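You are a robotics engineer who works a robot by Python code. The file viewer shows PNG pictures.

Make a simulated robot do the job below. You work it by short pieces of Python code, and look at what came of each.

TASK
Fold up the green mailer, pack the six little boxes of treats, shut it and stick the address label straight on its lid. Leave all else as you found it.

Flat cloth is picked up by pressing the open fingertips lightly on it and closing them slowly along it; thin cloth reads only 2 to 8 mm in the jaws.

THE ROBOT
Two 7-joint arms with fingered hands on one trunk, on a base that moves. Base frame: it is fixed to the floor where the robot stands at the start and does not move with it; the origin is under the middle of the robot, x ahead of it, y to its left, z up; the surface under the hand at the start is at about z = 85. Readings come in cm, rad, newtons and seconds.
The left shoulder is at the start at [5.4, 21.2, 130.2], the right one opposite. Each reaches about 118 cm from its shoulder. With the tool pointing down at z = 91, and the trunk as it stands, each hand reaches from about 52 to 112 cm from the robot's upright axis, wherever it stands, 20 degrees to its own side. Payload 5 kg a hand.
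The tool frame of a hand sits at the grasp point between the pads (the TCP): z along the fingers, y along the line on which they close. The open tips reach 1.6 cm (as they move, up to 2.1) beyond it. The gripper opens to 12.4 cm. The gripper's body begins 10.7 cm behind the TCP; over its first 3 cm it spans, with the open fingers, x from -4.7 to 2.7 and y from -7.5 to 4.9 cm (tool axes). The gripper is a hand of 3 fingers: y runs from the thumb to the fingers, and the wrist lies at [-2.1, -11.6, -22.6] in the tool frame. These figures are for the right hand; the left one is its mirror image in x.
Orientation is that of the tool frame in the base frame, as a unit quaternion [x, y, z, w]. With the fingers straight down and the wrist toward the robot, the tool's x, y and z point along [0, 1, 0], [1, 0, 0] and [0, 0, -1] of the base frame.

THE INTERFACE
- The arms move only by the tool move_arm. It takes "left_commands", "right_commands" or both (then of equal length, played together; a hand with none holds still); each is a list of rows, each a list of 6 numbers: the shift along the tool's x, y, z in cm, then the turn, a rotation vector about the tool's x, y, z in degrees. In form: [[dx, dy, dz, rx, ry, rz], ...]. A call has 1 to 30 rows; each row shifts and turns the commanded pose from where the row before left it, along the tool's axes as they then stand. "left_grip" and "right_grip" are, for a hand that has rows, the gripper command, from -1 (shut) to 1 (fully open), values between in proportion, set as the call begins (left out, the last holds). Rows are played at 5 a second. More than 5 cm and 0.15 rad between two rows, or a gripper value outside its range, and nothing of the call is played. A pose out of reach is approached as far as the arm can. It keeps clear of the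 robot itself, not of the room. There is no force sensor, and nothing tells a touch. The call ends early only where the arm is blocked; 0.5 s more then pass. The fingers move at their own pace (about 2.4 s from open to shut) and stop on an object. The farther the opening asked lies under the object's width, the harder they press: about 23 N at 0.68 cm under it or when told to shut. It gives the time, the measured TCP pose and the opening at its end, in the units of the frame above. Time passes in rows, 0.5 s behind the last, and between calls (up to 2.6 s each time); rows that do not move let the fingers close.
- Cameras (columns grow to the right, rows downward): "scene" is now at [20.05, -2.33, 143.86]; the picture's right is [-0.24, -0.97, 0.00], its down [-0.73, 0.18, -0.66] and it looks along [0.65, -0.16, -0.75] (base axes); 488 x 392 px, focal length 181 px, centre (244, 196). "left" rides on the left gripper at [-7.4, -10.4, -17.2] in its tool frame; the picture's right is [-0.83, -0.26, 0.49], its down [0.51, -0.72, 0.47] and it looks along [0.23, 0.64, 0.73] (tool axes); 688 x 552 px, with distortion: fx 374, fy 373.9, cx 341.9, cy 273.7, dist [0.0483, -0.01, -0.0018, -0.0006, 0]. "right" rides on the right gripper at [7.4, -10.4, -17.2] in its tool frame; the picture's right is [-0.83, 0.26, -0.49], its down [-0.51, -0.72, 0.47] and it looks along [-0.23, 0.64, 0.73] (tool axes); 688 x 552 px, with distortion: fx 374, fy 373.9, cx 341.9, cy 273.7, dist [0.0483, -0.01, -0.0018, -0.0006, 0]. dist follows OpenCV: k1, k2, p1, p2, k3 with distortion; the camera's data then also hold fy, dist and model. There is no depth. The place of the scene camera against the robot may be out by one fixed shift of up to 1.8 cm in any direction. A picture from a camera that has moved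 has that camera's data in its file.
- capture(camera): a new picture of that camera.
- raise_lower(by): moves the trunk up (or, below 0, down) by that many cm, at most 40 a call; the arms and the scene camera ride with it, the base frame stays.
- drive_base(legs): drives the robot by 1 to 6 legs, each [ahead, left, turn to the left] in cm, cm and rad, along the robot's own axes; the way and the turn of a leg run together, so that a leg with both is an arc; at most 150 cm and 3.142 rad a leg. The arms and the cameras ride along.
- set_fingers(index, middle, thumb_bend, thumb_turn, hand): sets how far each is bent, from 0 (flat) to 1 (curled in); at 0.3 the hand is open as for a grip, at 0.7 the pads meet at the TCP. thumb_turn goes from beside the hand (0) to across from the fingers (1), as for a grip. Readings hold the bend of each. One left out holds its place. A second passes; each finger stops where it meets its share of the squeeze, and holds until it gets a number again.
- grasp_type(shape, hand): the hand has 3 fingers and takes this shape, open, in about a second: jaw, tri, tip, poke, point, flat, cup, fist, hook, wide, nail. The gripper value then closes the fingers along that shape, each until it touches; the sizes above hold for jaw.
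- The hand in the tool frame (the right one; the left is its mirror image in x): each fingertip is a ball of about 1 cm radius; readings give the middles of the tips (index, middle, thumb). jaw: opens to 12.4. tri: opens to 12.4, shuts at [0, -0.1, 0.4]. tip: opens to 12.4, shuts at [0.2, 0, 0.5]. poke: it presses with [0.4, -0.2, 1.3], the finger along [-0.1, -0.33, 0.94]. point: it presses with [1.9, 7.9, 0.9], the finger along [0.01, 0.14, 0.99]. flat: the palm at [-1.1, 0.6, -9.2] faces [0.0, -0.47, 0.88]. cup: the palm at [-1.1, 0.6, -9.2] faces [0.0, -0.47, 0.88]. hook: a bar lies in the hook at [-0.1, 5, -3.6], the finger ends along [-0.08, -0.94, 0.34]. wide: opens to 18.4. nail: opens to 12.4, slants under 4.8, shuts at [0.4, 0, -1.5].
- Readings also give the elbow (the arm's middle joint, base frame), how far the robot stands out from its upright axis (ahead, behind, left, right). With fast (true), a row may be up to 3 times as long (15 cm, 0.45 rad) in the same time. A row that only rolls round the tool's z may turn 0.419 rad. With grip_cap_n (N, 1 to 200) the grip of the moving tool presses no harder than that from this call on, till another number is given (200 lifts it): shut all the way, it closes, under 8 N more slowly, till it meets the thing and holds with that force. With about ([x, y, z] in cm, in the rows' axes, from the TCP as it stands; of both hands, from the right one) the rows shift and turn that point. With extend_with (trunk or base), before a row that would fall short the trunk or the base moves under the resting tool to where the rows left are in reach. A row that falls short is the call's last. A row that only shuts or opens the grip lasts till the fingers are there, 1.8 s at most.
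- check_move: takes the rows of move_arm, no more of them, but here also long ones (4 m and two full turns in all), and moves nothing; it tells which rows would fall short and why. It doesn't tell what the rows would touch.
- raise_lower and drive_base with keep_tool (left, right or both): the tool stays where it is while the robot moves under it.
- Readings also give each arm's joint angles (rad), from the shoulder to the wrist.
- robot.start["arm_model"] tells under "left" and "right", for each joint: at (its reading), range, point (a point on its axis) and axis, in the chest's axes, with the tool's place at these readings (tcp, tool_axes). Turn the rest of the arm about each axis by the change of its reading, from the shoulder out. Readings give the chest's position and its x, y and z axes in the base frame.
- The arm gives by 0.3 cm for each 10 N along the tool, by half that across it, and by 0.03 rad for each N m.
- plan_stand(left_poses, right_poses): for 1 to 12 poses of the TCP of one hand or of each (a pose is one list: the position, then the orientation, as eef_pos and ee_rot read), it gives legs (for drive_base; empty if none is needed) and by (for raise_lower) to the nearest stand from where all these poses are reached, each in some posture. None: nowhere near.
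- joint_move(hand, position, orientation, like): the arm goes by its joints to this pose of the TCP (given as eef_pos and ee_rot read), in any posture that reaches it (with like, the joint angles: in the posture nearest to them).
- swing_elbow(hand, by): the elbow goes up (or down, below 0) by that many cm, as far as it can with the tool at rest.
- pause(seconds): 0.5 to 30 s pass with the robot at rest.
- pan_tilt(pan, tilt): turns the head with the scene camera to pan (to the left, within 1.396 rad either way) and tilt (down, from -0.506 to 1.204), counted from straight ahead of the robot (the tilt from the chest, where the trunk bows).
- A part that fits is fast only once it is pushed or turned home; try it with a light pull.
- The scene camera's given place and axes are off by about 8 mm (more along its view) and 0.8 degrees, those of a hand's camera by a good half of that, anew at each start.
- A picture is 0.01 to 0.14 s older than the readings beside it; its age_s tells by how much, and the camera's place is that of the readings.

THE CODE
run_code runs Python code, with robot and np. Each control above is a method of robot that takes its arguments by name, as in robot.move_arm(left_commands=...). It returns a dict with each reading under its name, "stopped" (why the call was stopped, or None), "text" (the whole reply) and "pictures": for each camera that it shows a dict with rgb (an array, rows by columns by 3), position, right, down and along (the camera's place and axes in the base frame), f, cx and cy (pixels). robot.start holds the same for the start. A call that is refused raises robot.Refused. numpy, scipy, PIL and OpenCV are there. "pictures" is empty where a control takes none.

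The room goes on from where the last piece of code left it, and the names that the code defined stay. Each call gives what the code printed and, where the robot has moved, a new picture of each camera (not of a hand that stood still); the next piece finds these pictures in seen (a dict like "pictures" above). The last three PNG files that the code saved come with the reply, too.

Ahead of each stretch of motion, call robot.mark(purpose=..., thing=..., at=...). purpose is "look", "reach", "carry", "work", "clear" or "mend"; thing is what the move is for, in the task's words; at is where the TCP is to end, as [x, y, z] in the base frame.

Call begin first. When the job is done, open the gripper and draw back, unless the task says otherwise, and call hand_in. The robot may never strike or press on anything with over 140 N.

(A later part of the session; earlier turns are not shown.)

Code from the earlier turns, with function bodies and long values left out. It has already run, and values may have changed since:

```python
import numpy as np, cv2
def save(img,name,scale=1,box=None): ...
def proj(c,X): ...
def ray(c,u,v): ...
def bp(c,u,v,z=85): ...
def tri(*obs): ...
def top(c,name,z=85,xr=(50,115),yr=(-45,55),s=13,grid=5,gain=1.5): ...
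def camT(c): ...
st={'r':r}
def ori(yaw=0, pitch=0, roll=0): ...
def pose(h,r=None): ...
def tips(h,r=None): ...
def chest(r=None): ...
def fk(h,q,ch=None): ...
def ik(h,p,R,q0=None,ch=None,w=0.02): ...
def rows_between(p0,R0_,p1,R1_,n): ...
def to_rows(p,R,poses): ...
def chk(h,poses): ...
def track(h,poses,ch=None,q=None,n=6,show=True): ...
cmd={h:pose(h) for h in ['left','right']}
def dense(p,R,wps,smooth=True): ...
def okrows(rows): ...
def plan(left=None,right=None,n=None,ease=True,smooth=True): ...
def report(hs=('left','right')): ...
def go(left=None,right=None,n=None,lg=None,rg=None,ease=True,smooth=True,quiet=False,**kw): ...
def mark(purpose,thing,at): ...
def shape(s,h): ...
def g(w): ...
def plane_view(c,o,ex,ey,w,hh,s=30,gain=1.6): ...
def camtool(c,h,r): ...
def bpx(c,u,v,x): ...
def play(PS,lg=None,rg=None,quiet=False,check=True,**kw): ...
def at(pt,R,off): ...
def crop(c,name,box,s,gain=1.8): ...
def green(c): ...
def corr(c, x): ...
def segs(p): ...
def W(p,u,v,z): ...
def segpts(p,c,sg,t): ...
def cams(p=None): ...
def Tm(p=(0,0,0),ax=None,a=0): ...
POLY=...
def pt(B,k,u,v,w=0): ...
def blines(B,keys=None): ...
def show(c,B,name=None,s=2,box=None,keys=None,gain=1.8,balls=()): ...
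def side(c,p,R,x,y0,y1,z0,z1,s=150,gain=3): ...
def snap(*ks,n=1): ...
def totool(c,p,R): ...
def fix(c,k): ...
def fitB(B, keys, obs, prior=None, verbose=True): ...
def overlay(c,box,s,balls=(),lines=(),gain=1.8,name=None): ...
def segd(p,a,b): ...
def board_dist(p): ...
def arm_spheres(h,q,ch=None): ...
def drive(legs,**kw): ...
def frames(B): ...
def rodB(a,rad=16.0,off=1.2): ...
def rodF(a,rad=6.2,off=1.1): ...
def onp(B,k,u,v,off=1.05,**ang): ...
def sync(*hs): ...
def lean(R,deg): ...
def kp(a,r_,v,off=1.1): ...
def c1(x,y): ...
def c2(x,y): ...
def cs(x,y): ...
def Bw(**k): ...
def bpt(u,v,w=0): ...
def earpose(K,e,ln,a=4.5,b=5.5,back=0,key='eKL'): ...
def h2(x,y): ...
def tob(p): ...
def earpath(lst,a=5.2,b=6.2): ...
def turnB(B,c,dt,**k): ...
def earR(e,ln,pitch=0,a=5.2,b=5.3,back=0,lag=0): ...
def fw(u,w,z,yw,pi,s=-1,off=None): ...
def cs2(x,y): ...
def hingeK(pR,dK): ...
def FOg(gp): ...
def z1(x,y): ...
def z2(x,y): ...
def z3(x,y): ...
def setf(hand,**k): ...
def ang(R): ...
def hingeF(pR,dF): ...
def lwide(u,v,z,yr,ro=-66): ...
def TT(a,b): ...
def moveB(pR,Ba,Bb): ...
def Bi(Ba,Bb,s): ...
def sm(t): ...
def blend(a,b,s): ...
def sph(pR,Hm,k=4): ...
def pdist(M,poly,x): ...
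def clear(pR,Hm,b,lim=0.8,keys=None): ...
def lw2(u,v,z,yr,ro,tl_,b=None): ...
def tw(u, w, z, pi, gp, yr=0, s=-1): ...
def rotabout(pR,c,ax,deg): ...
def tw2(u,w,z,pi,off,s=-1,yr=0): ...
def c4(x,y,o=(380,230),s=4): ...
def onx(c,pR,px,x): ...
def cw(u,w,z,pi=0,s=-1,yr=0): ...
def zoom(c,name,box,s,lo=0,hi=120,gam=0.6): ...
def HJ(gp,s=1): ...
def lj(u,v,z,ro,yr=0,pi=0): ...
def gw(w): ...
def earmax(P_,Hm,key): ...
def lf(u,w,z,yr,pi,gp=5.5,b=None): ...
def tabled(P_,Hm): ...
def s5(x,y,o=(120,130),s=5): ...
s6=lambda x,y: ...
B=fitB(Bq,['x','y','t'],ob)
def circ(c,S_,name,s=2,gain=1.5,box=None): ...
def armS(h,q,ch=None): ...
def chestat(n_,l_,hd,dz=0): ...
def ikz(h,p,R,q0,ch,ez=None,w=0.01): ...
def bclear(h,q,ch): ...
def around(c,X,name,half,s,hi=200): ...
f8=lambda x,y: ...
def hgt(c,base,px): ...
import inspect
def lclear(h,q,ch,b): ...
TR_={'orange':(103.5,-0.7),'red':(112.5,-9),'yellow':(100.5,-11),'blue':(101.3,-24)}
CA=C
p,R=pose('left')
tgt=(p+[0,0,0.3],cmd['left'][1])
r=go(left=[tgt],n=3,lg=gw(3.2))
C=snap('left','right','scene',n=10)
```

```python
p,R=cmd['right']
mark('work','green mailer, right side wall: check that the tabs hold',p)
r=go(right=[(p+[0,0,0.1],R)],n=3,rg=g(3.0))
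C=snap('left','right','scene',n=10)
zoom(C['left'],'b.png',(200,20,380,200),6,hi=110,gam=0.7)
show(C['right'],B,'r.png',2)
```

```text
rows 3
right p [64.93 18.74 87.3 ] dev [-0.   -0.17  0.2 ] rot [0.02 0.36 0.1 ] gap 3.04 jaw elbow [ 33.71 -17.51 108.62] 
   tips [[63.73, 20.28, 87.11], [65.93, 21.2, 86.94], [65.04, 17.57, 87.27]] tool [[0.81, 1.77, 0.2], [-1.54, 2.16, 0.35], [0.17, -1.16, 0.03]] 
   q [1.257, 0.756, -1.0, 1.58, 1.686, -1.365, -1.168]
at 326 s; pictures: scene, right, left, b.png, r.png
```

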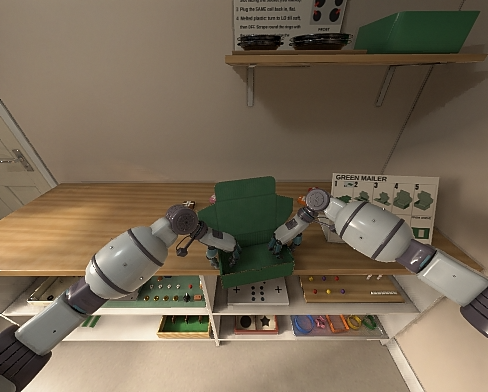

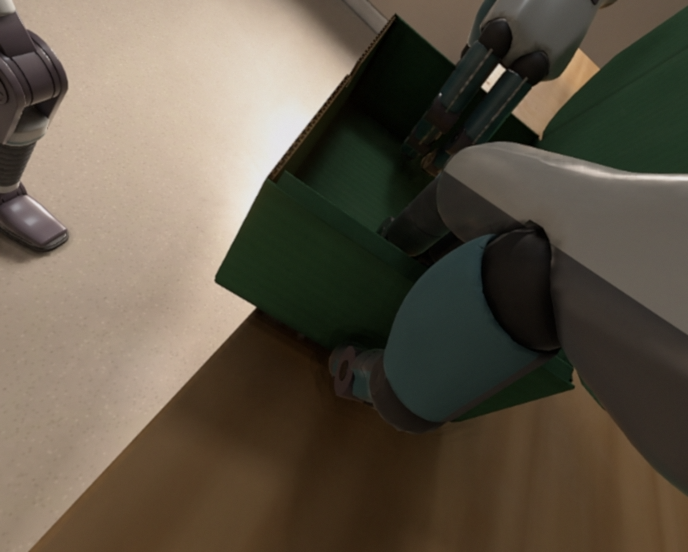

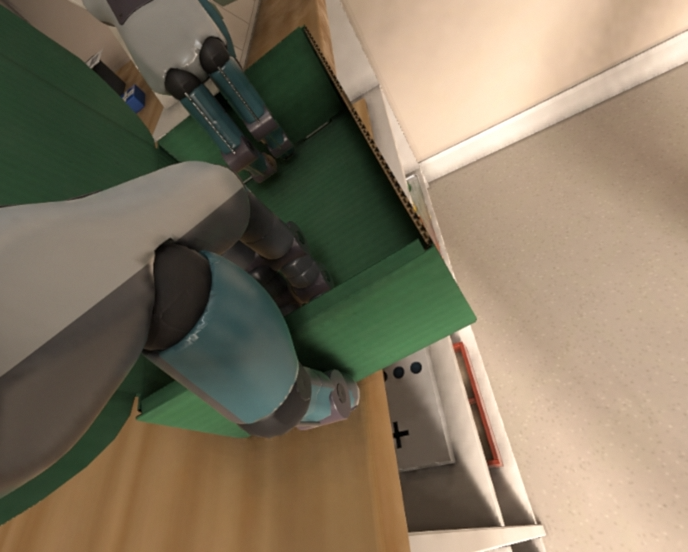

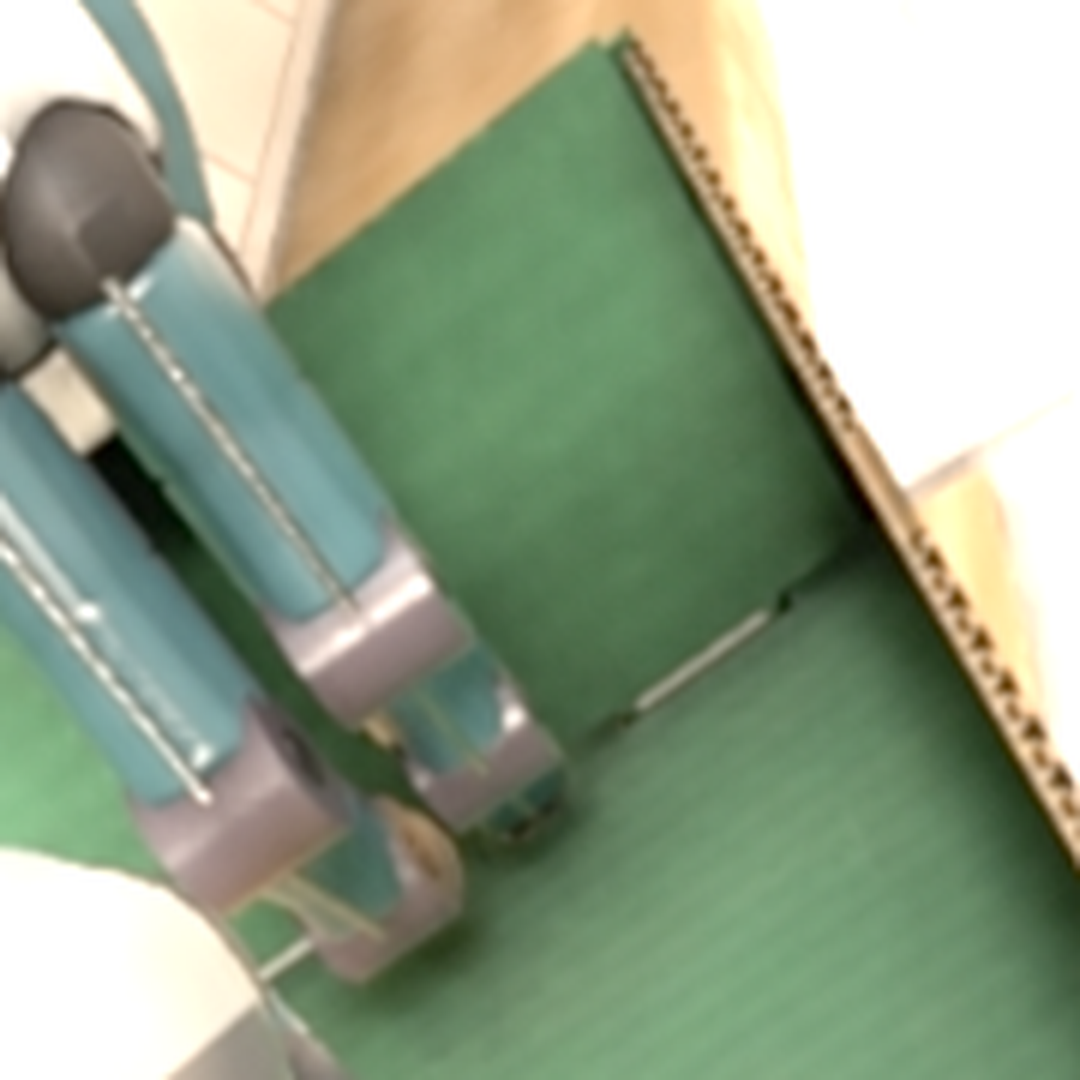

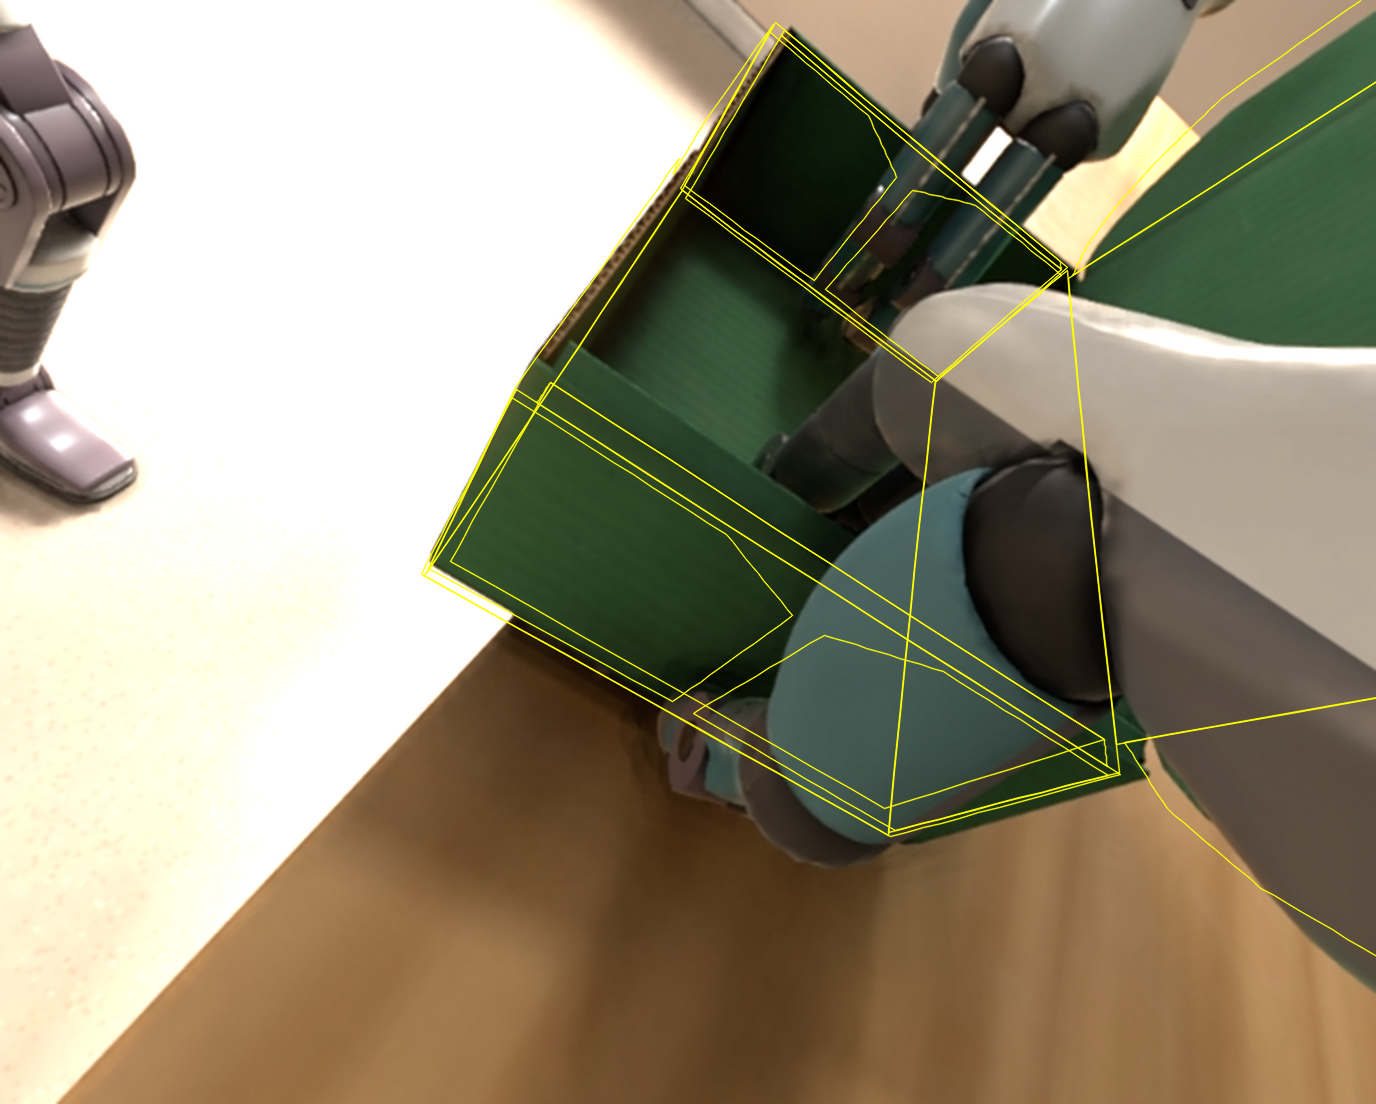

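```python
print(st['r']['text'])
r=robot.capture(camera='right'); print(r['text'][:900])
zoom(C['right'],'a.png',(260,150,460,450),4,hi=110,gam=0.6)
zoom(CA['right'],'b.png',(260,150,460,450),4,hi=110,gam=0.6)
```

```text
clock: 326.0
left_eef_pos: [70.39, 22.0, 87.64]
left_ee_rot: [0.999, -0.051, 0.0, 0.0]
left_finger_gap: 3.34
left_shape: wide
left_bend: [0.6, 0.6, 0.59, 1.0]
left_fingertips: [[-0.89, 2.57, 0.43], [1.56, 2.54, 0.59], [0.02, -2.82, 0.45]]
left_joint angles: [0.995, 0.648, -0.745, 1.861, 1.255, -1.309, -0.569]
left_elbow: [51.6, 70.36, 99.73]
right_eef_pos: [67.56, -1.77, 87.3]
right_ee_rot: [0.037, 0.999, 0.001, -0.003]
right_finger_gap: 3.04
right_shape: jaw
right_bend: [0.67, 0.63, 0.63, 1.0]
right_fingertips: [[0.81, 1.77, 0.2], [-1.54, 2.16, 0.35], [0.17, -1.16, 0.03]]
right_joint angles: [1.257, 0.756, -1.0, 1.58, 1.686, -1.365, -1.168]
right_elbow: [26.84, -26.88, 108.62]
right joints allow a turn about the tool's z of: [2.618, -2.269]
trunk travel left (down, up): [-49.0, 7.3]
robot x, y, heading: [8.01, 33.42, -0.295]
stands out: [78.2, 26.0, 57.6, 61.4]
chest position: [11.39, 32.18, 130.96]
chest axes: [[0.8938, -0.2727, -0.3561], [0.2919, 0.9565, 0.0001], [0.3405, -0.104, 0.9345]]
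head pan, tilt: [-0.002, 0.6]
taken
at 326 s; pictures: a.png, b.png
```

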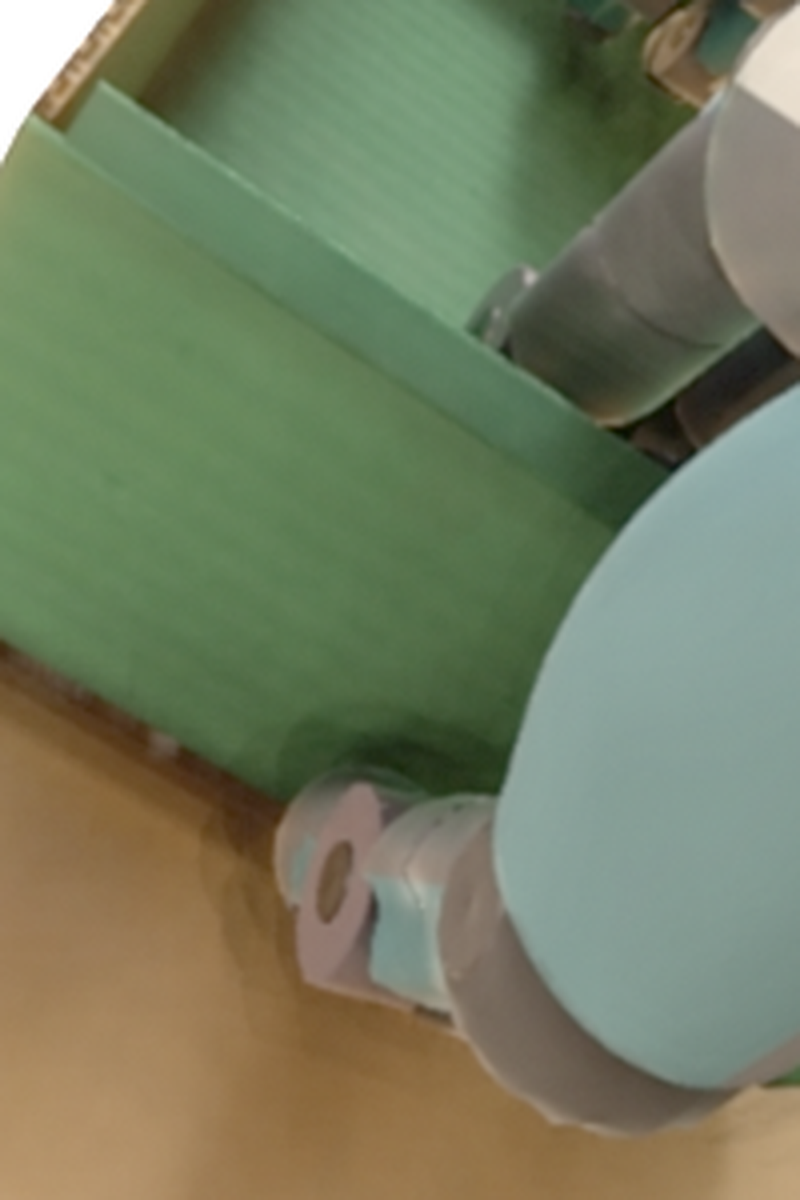

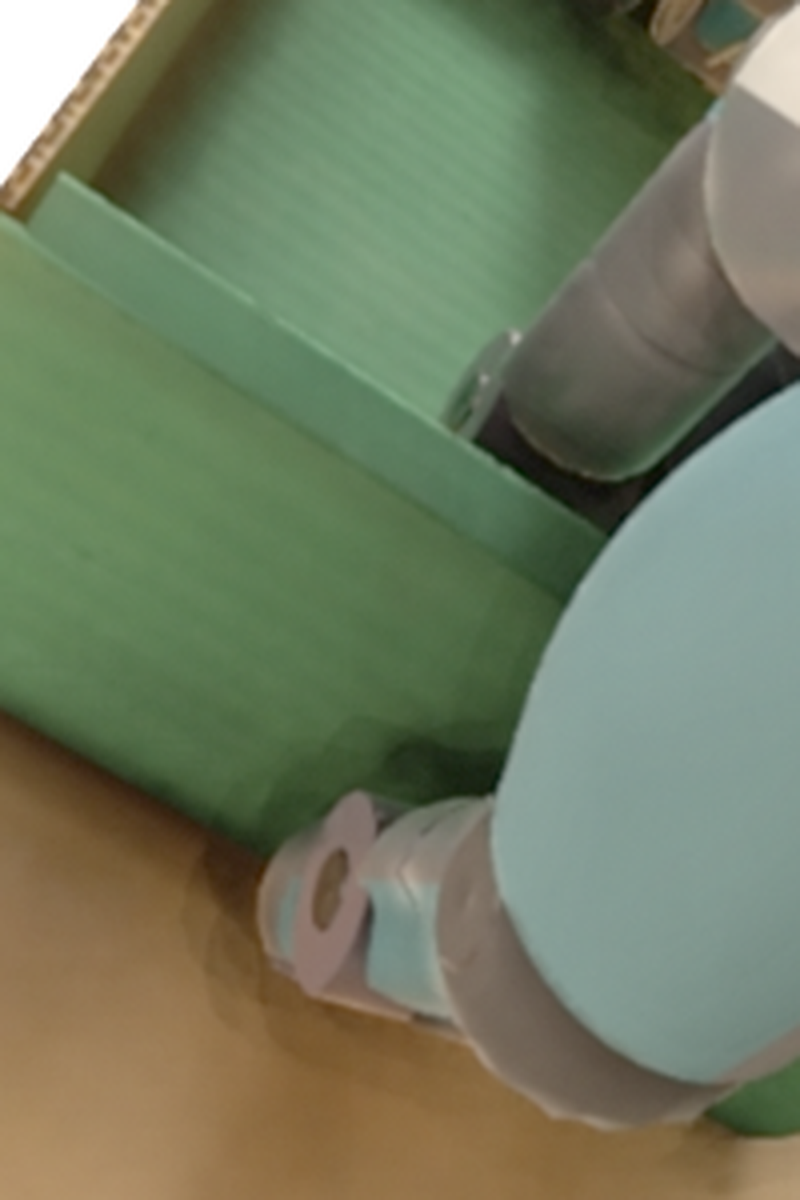

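```python
st['r']=robot.pause(seconds=0.5); report(); print(st['r']['right_bend'])
C=snap('left','right','scene',n=10)
zoom(C['right'],'a.png',(260,150,460,450),4,hi=110,gam=0.6)
zoom(C['left'],'b.png',(200,20,380,200),6,hi=110,gam=0.7)
```

```text
left p [60.43 42.25 87.65] dev [ 0.11 -0.01  0.22] rot [-0.   -0.    0.24] gap 3.24 wide elbow [27.91 82.67 99.73] 
   tips [[60.09, 39.55, 87.22], [62.48, 40.08, 87.06], [59.86, 44.93, 87.24]] tool [[-0.89, 2.57, 0.43], [1.56, 2.54, 0.59], [-0.02, -2.74, 0.41]] 
   q [0.995, 0.648, -0.745, 1.861, 1.255, -1.309, -0.569]
right p [64.92 18.78 87.29] dev [-0.01 -0.13  0.19] rot [0.02 0.36 0.1 ] gap 2.07 jaw elbow [ 33.71 -17.51 108.62] 
   tips [[63.68, 20.35, 86.85], [65.84, 20.99, 86.9], [65.21, 17.37, 87.01]] tool [[0.84, 1.81, 0.45], [-1.41, 1.94, 0.38], [0.04, -1.44, 0.28]] 
   q [1.257, 0.756, -1.0, 1.58, 1.686, -1.363, -1.168]
[0.66, 0.65, 0.64, 1.0]
at 327 s; pictures: scene, right, a.png, b.png
```

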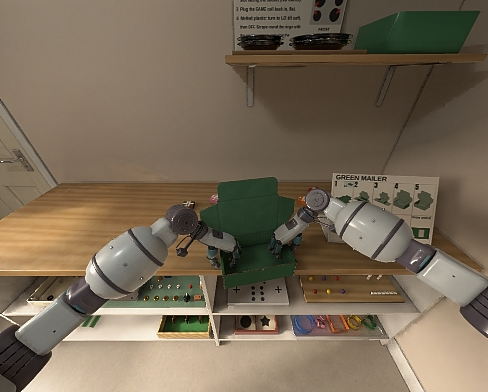

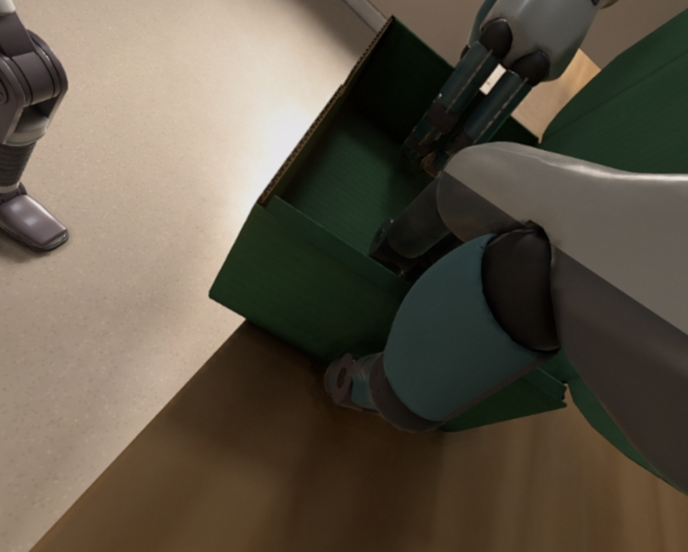

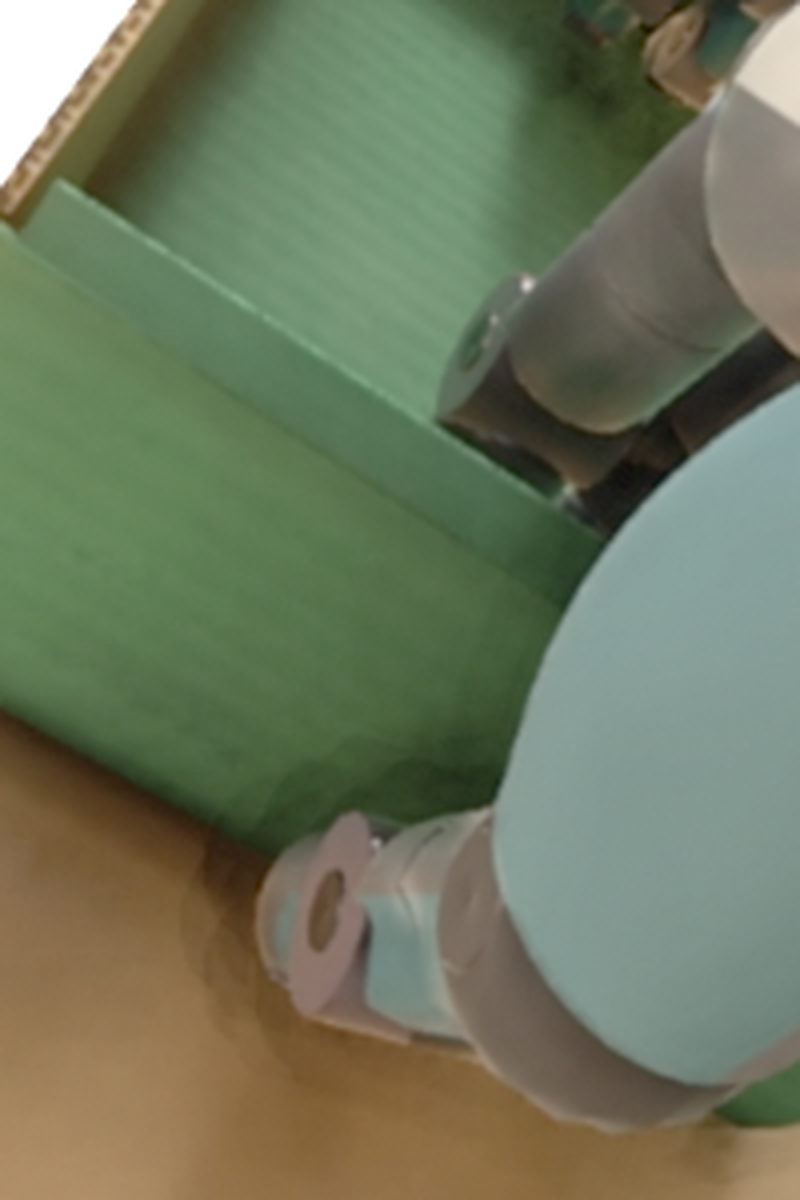

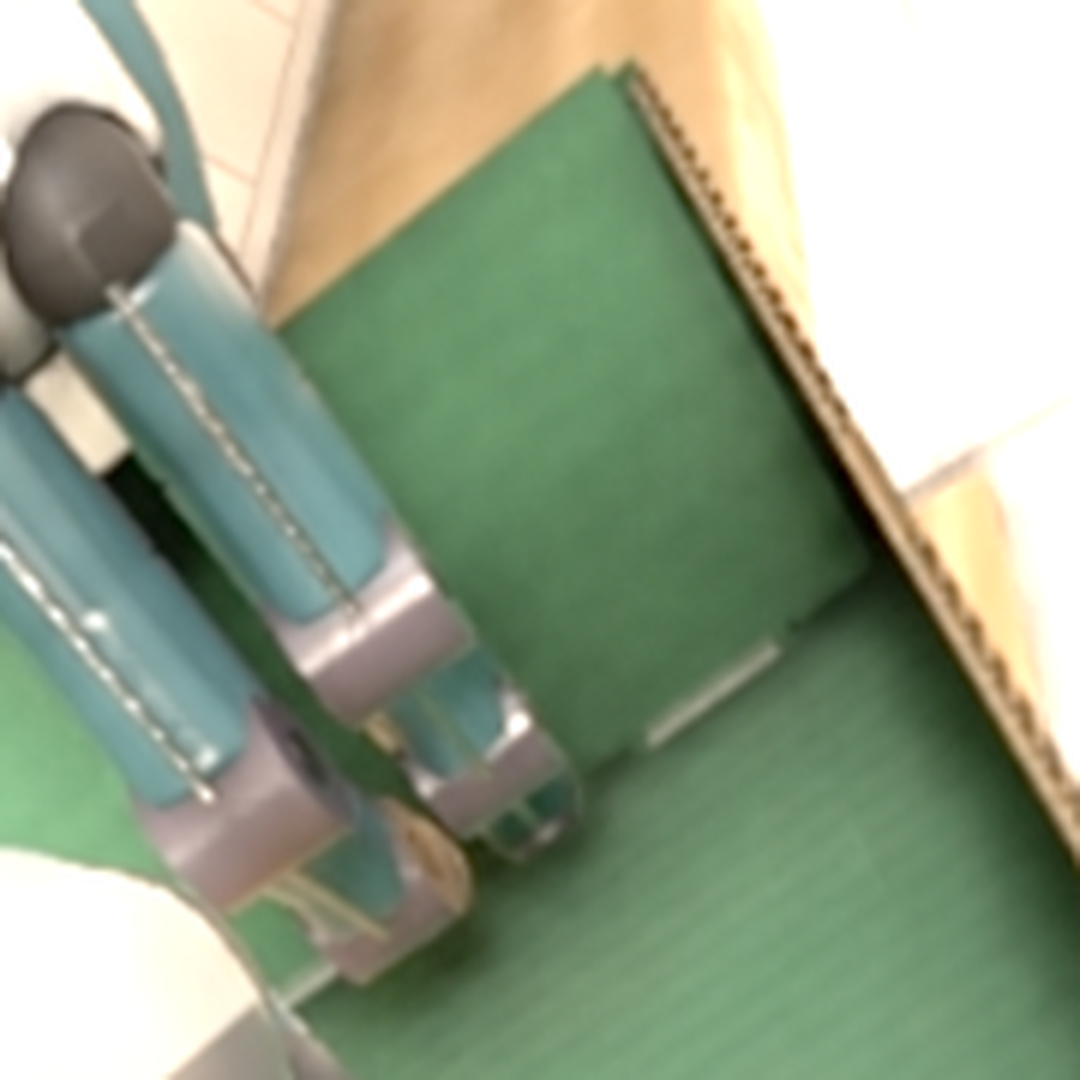

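```python
p,R=cmd['right']
mark('work','green mailer, right inner wall: press out and down',p+[0,0,-0.8])
r=go(right=[(p,R)],n=4,rg=-1,grip_cap_n=200)
C=snap('left','right',n=10); CA=C
zoom(C['left'],'a.png',(200,20,380,200),6,hi=110,gam=0.7)
r=go(right=[(p+[0,0,-0.85],R)],n=4)
C=snap('left','right',n=10); CB=C
zoom(C['left'],'b.png',(200,20,380,200),6,hi=110,gam=0.7)
zoom(C['right'],'c.png',(200,150,460,450),4,hi=110,gam=0.6)
```

```text
rows 4
right p [64.93 18.75 87.28] dev [-0.   -0.16  0.18] rot [0.02 0.36 0.1 ] gap 1.13 jaw elbow [ 33.71 -17.51 108.62] 
   tips [[63.92, 19.81, 86.99], [66.04, 20.48, 86.8], [65.16, 17.65, 87.14]] tool [[0.74, 1.26, 0.3], [-1.48, 1.43, 0.47], [0.03, -1.12, 0.14]] 
   q [1.257, 0.756, -1.0, 1.58, 1.686, -1.363, -1.168]
rows 4
right p [65.04 18.86 87.01] dev [ 0.11 -0.05  0.76] rot [0.08 0.14 0.1 ] gap 1.14 jaw elbow [ 33.34 -17.15 108.51] 
   tips [[64.03, 19.91, 86.71], [66.17, 20.51, 86.71], [65.27, 17.76, 86.87]] tool [[0.74, 1.26, 0.3], [-1.48, 1.34, 0.3], [0.03, -1.12, 0.14]] 
   q [1.251, 0.754, -0.998, 1.573, 1.686, -1.36, -1.176]
at 329 s; pictures: scene, right, a.png, b.png, c.png
```

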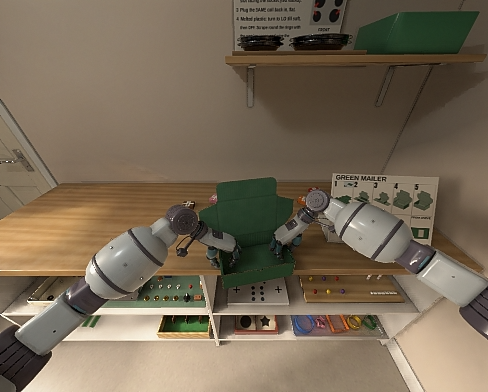

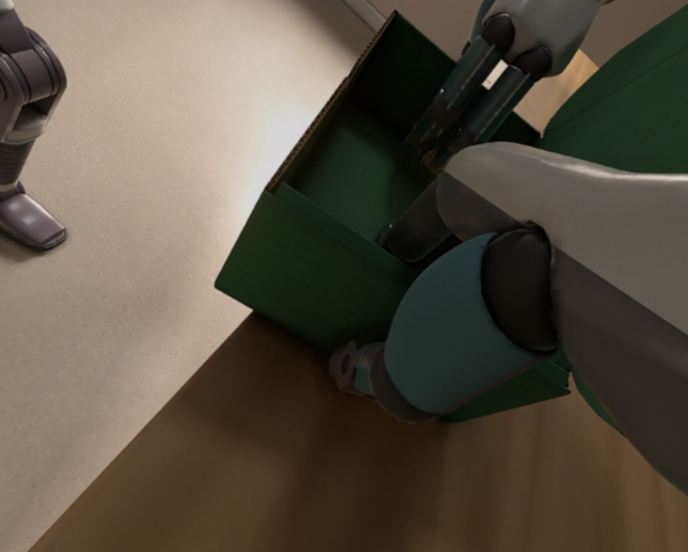

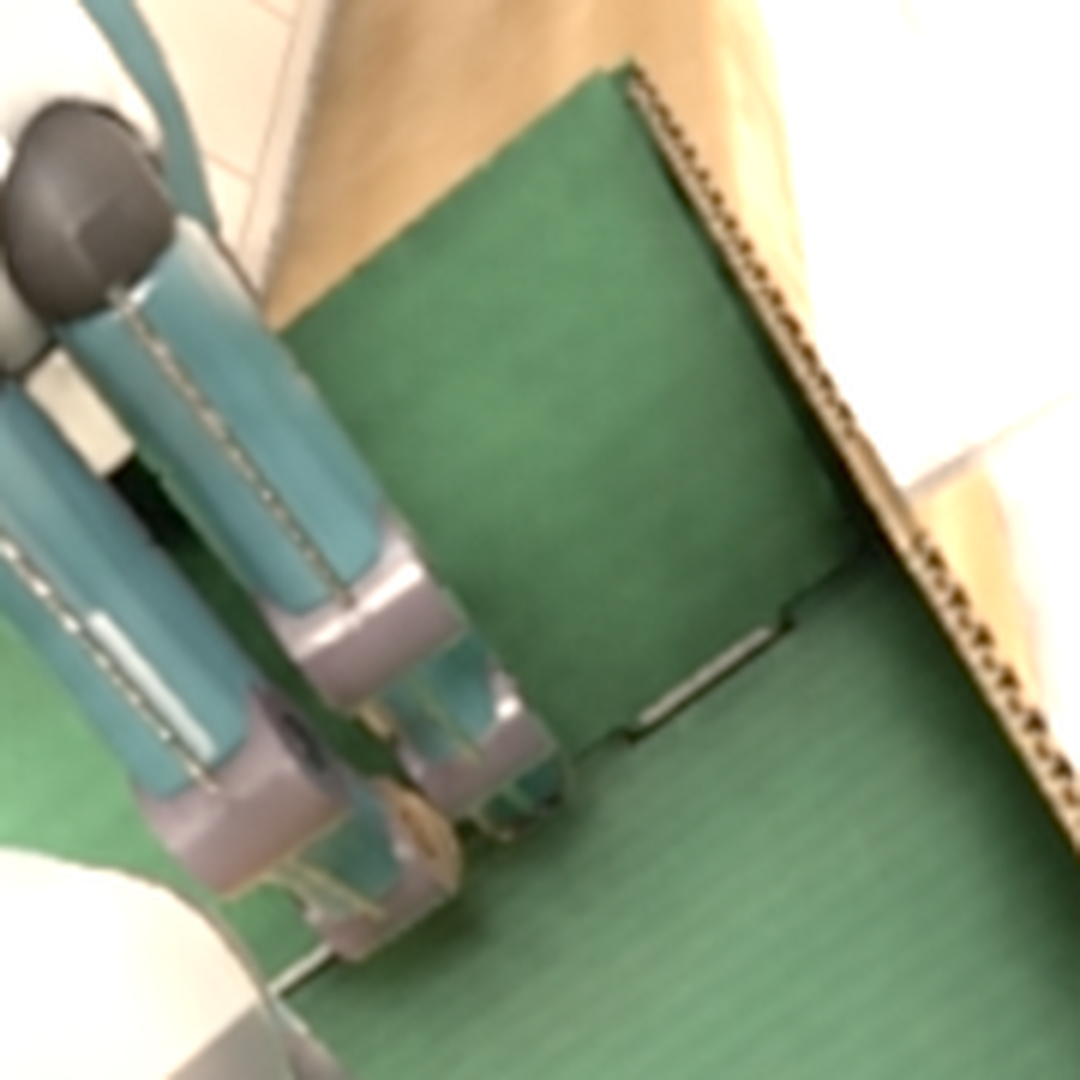

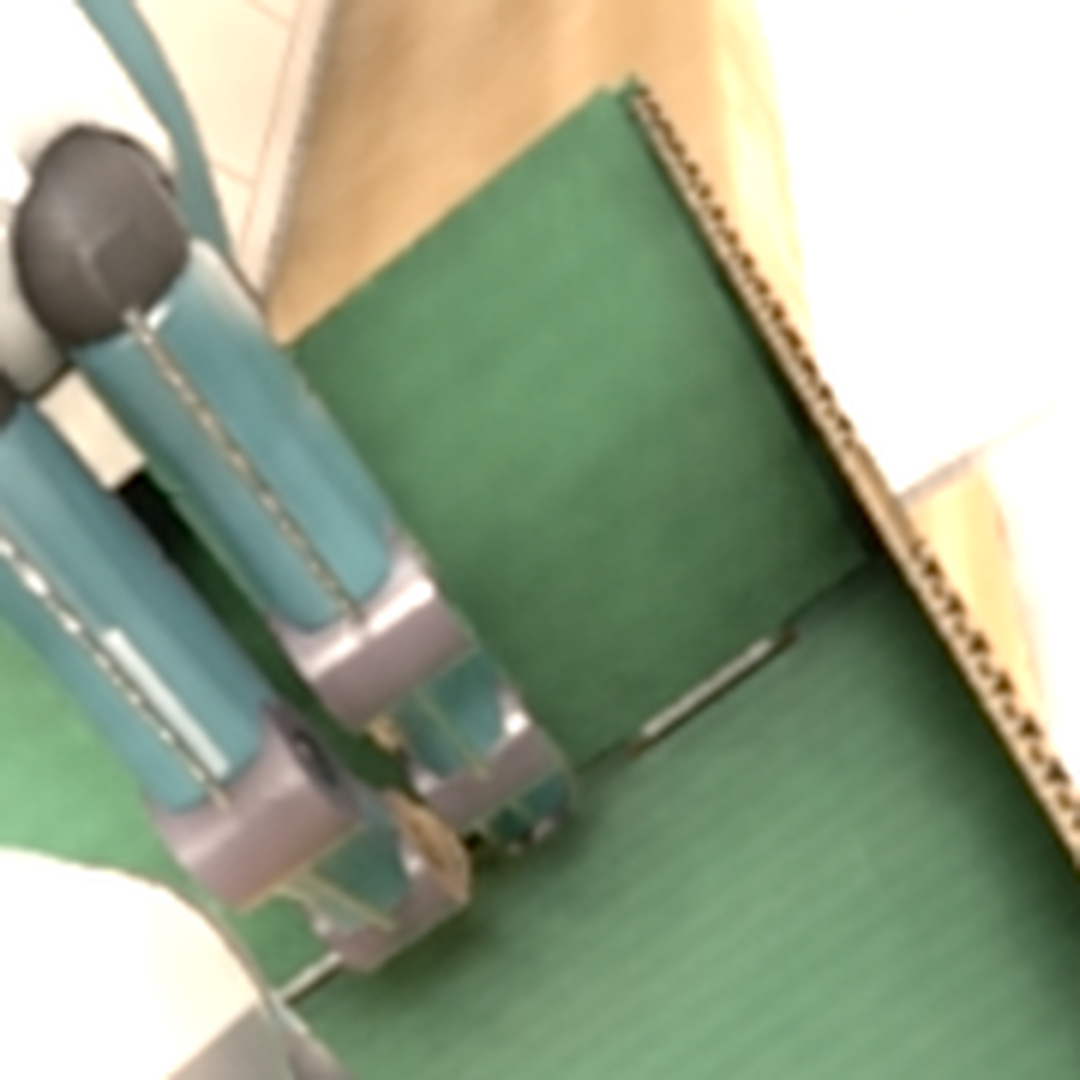

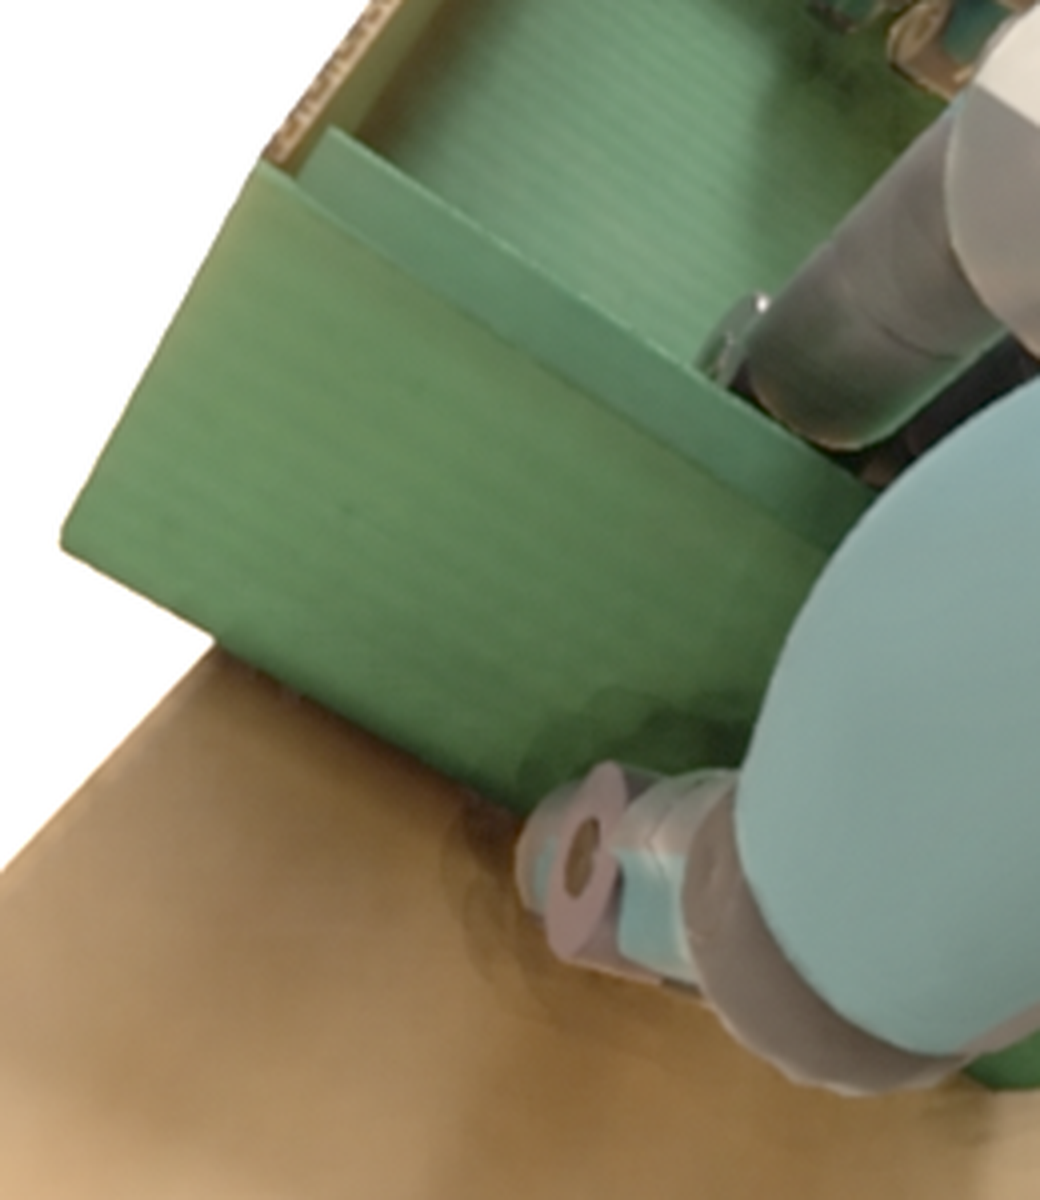

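```python
p,R=cmd['right']
mark('work','green mailer, right side wall: check that the tabs hold',p+[0,0,0.45])
r=go(right=[(p+[0,0,0.45],R)],n=1)
setf('right',index=0.61,middle=0.61,thumb_bend=0.61); report(['right'])
C=snap('left','right',n=10)
zoom(C['left'],'b.png',(200,20,380,200),6,hi=110,gam=0.7)
zoom(C['right'],'c.png',(200,150,460,450),4,hi=110,gam=0.6)
```

```text
rows 1
right p [65.03 18.86 87.06] dev [ 0.1  -0.06  0.36] rot [0.05 0.25 0.1 ] gap 1.14 jaw elbow [ 33.34 -17.15 108.51] 
   tips [[64.02, 19.91, 86.77], [66.16, 20.5, 86.76], [65.26, 17.76, 86.92]] tool [[0.74, 1.26, 0.3], [-1.48, 1.34, 0.3], [0.03, -1.12, 0.14]] 
   q [1.253, 0.754, -0.998, 1.576, 1.684, -1.363, -1.173]
right None [0.6, 0.61, 0.62, 1.0] [[0.89, 2.68, 0.3], [-1.48, 2.49, 0.42], [-0.2, -2.02, 0.23]]
right p [64.95 18.71 86.82] dev [ 0.02 -0.21  0.12] rot [-0.06  0.22  0.22] gap 3.35 fingers elbow [ 33.41 -17.36 108.26] 
   tips [[63.46, 21.1, 86.52], [65.81, 21.47, 86.39], [65.62, 16.79, 86.59]] tool [[0.89, 2.68, 0.3], [-1.48, 2.49, 0.42], [-0.2, -2.02, 0.23]] 
   q [1.251, 0.754, -1.0, 1.574, 1.684, -1.361, -1.175]
at 331 s; pictures: scene, right, b.png, c.png
```

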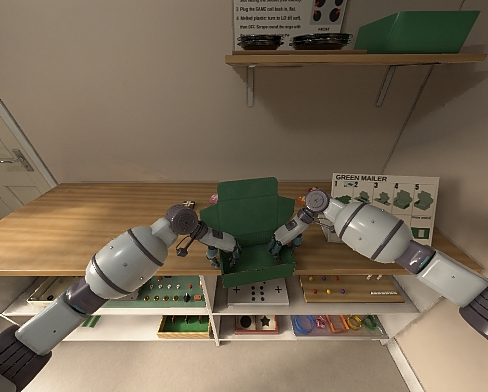

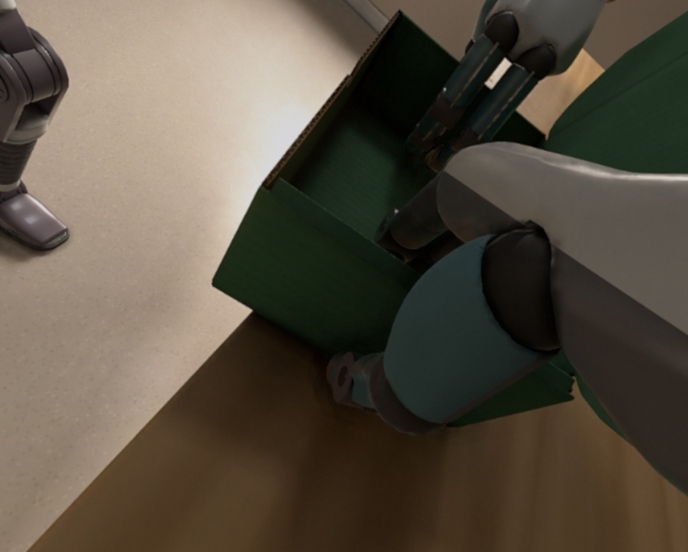

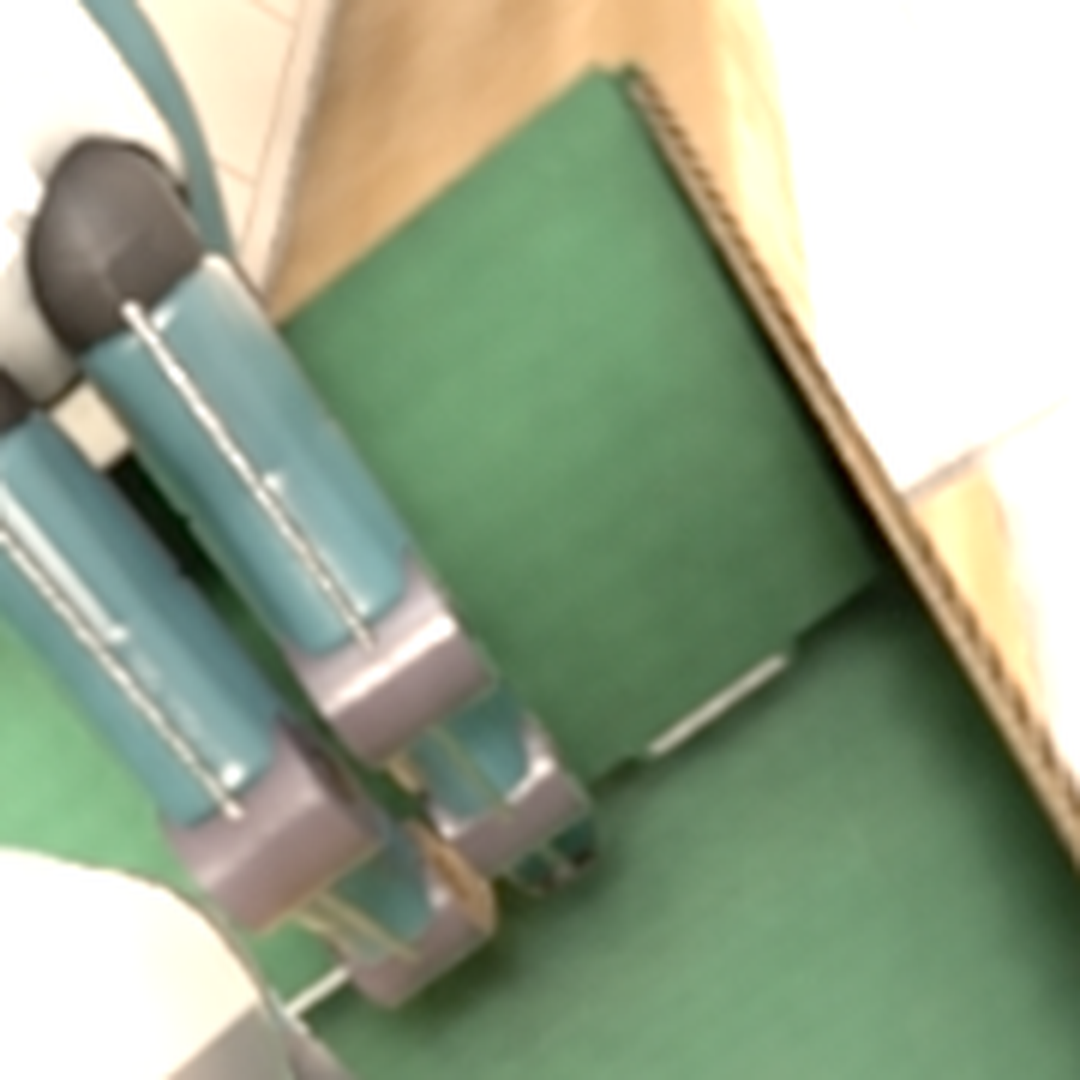

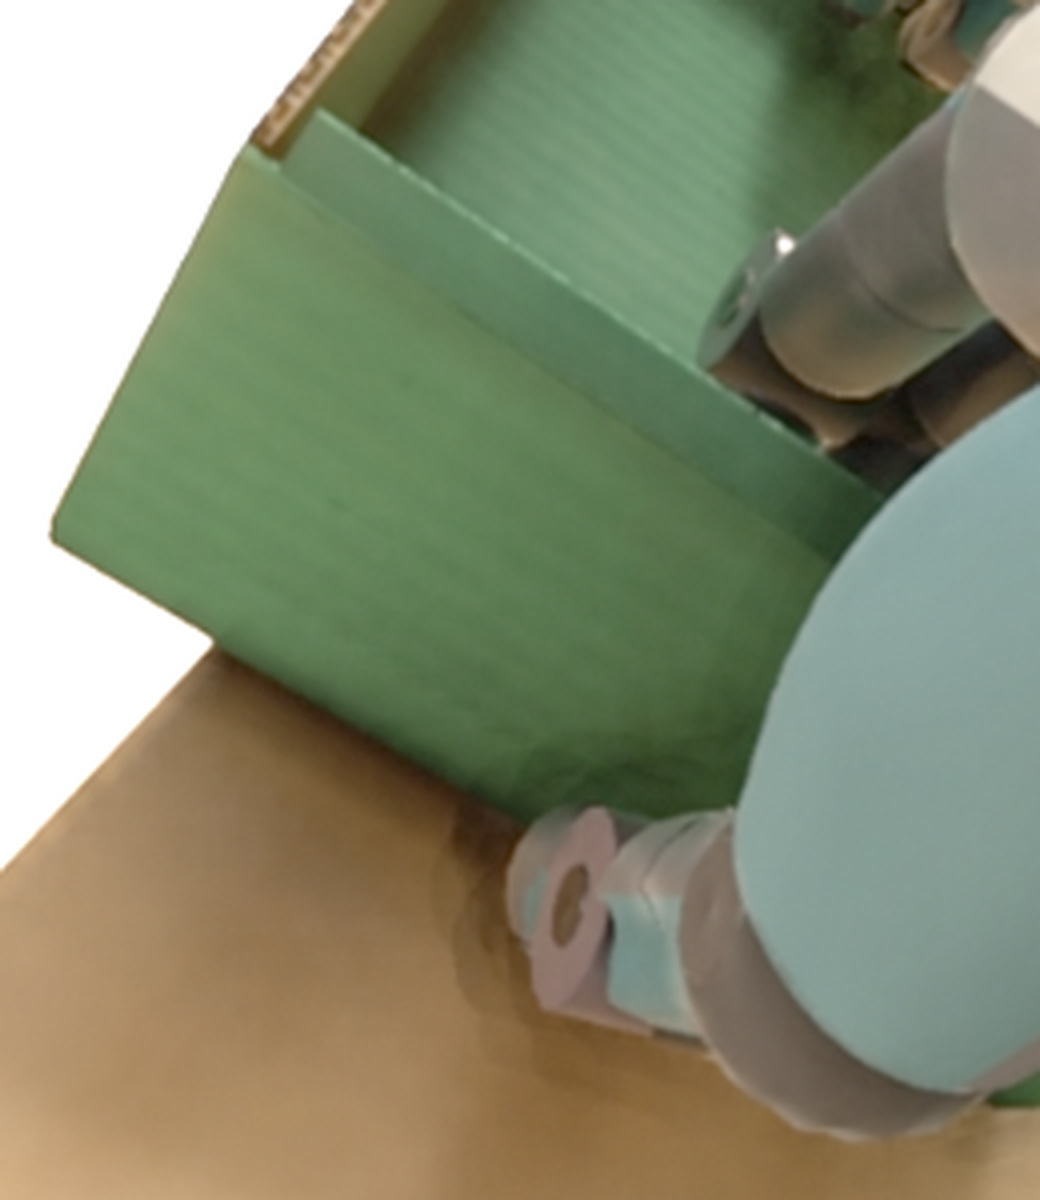

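```python
p,R=cmd['right']
mark('work','green mailer, right inner wall: press out against the ears',p+[0,0,0.4])
r=go(right=[(p+[0,0,0.45],R)],n=5,rg=-1,grip_cap_n=12)
print(r['right_bend'])
C=snap('left','right','scene',n=6)
zoom(C['left'],'b.png',(200,20,380,200),6,hi=110,gam=0.7)
show(C['right'],B,'r.png',2); show(C['left'],B,'l.png',2)
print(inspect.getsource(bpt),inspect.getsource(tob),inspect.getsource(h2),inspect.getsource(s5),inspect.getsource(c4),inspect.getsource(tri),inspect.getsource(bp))
print({k:np.round(v,2).tolist() for k,v in POLY.items()})
```

```text
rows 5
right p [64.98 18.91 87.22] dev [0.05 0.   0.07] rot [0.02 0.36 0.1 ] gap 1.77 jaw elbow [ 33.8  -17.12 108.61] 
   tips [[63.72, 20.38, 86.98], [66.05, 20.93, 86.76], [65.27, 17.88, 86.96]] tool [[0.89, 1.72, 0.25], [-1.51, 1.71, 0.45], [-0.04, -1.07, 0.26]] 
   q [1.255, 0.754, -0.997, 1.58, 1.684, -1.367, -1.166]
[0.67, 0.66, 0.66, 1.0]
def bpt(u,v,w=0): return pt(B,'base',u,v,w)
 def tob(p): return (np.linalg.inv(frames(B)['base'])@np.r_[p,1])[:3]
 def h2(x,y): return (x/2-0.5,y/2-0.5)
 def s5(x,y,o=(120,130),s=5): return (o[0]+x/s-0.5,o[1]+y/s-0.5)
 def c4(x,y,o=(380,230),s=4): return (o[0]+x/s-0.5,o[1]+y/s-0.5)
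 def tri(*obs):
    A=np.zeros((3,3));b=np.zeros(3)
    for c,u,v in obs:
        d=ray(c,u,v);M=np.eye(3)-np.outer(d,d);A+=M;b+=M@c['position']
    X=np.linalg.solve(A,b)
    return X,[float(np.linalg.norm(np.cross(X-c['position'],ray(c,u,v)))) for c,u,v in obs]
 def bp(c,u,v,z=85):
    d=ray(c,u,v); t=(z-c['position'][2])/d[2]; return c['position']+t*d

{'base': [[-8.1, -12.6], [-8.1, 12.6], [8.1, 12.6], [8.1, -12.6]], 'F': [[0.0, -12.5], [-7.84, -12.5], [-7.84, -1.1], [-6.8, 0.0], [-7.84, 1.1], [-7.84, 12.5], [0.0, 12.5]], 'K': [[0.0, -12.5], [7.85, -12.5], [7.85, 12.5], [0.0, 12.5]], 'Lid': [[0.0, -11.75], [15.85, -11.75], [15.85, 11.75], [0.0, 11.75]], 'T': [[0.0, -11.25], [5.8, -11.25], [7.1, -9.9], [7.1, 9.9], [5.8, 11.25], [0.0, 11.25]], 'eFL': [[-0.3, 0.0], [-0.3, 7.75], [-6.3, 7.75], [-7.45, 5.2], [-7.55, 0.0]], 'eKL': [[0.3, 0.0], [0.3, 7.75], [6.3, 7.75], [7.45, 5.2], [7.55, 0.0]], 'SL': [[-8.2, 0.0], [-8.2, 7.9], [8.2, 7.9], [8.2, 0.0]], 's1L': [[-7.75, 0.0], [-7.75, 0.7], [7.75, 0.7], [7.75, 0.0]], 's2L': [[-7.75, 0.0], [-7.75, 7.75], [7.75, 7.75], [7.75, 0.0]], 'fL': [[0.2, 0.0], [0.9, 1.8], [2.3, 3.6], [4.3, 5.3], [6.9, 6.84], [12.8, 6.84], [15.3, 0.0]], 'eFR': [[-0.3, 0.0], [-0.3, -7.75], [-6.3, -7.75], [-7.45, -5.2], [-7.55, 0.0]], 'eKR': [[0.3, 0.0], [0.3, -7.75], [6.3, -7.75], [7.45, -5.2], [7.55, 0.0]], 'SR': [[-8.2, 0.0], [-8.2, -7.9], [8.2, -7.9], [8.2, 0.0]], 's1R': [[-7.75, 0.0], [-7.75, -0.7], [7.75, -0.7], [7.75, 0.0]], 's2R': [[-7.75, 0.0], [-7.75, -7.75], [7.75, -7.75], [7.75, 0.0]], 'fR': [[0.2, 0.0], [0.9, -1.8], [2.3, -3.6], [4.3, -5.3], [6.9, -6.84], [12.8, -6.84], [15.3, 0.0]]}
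at 334 s; pictures: scene, right, b.png, r.png, l.png
```

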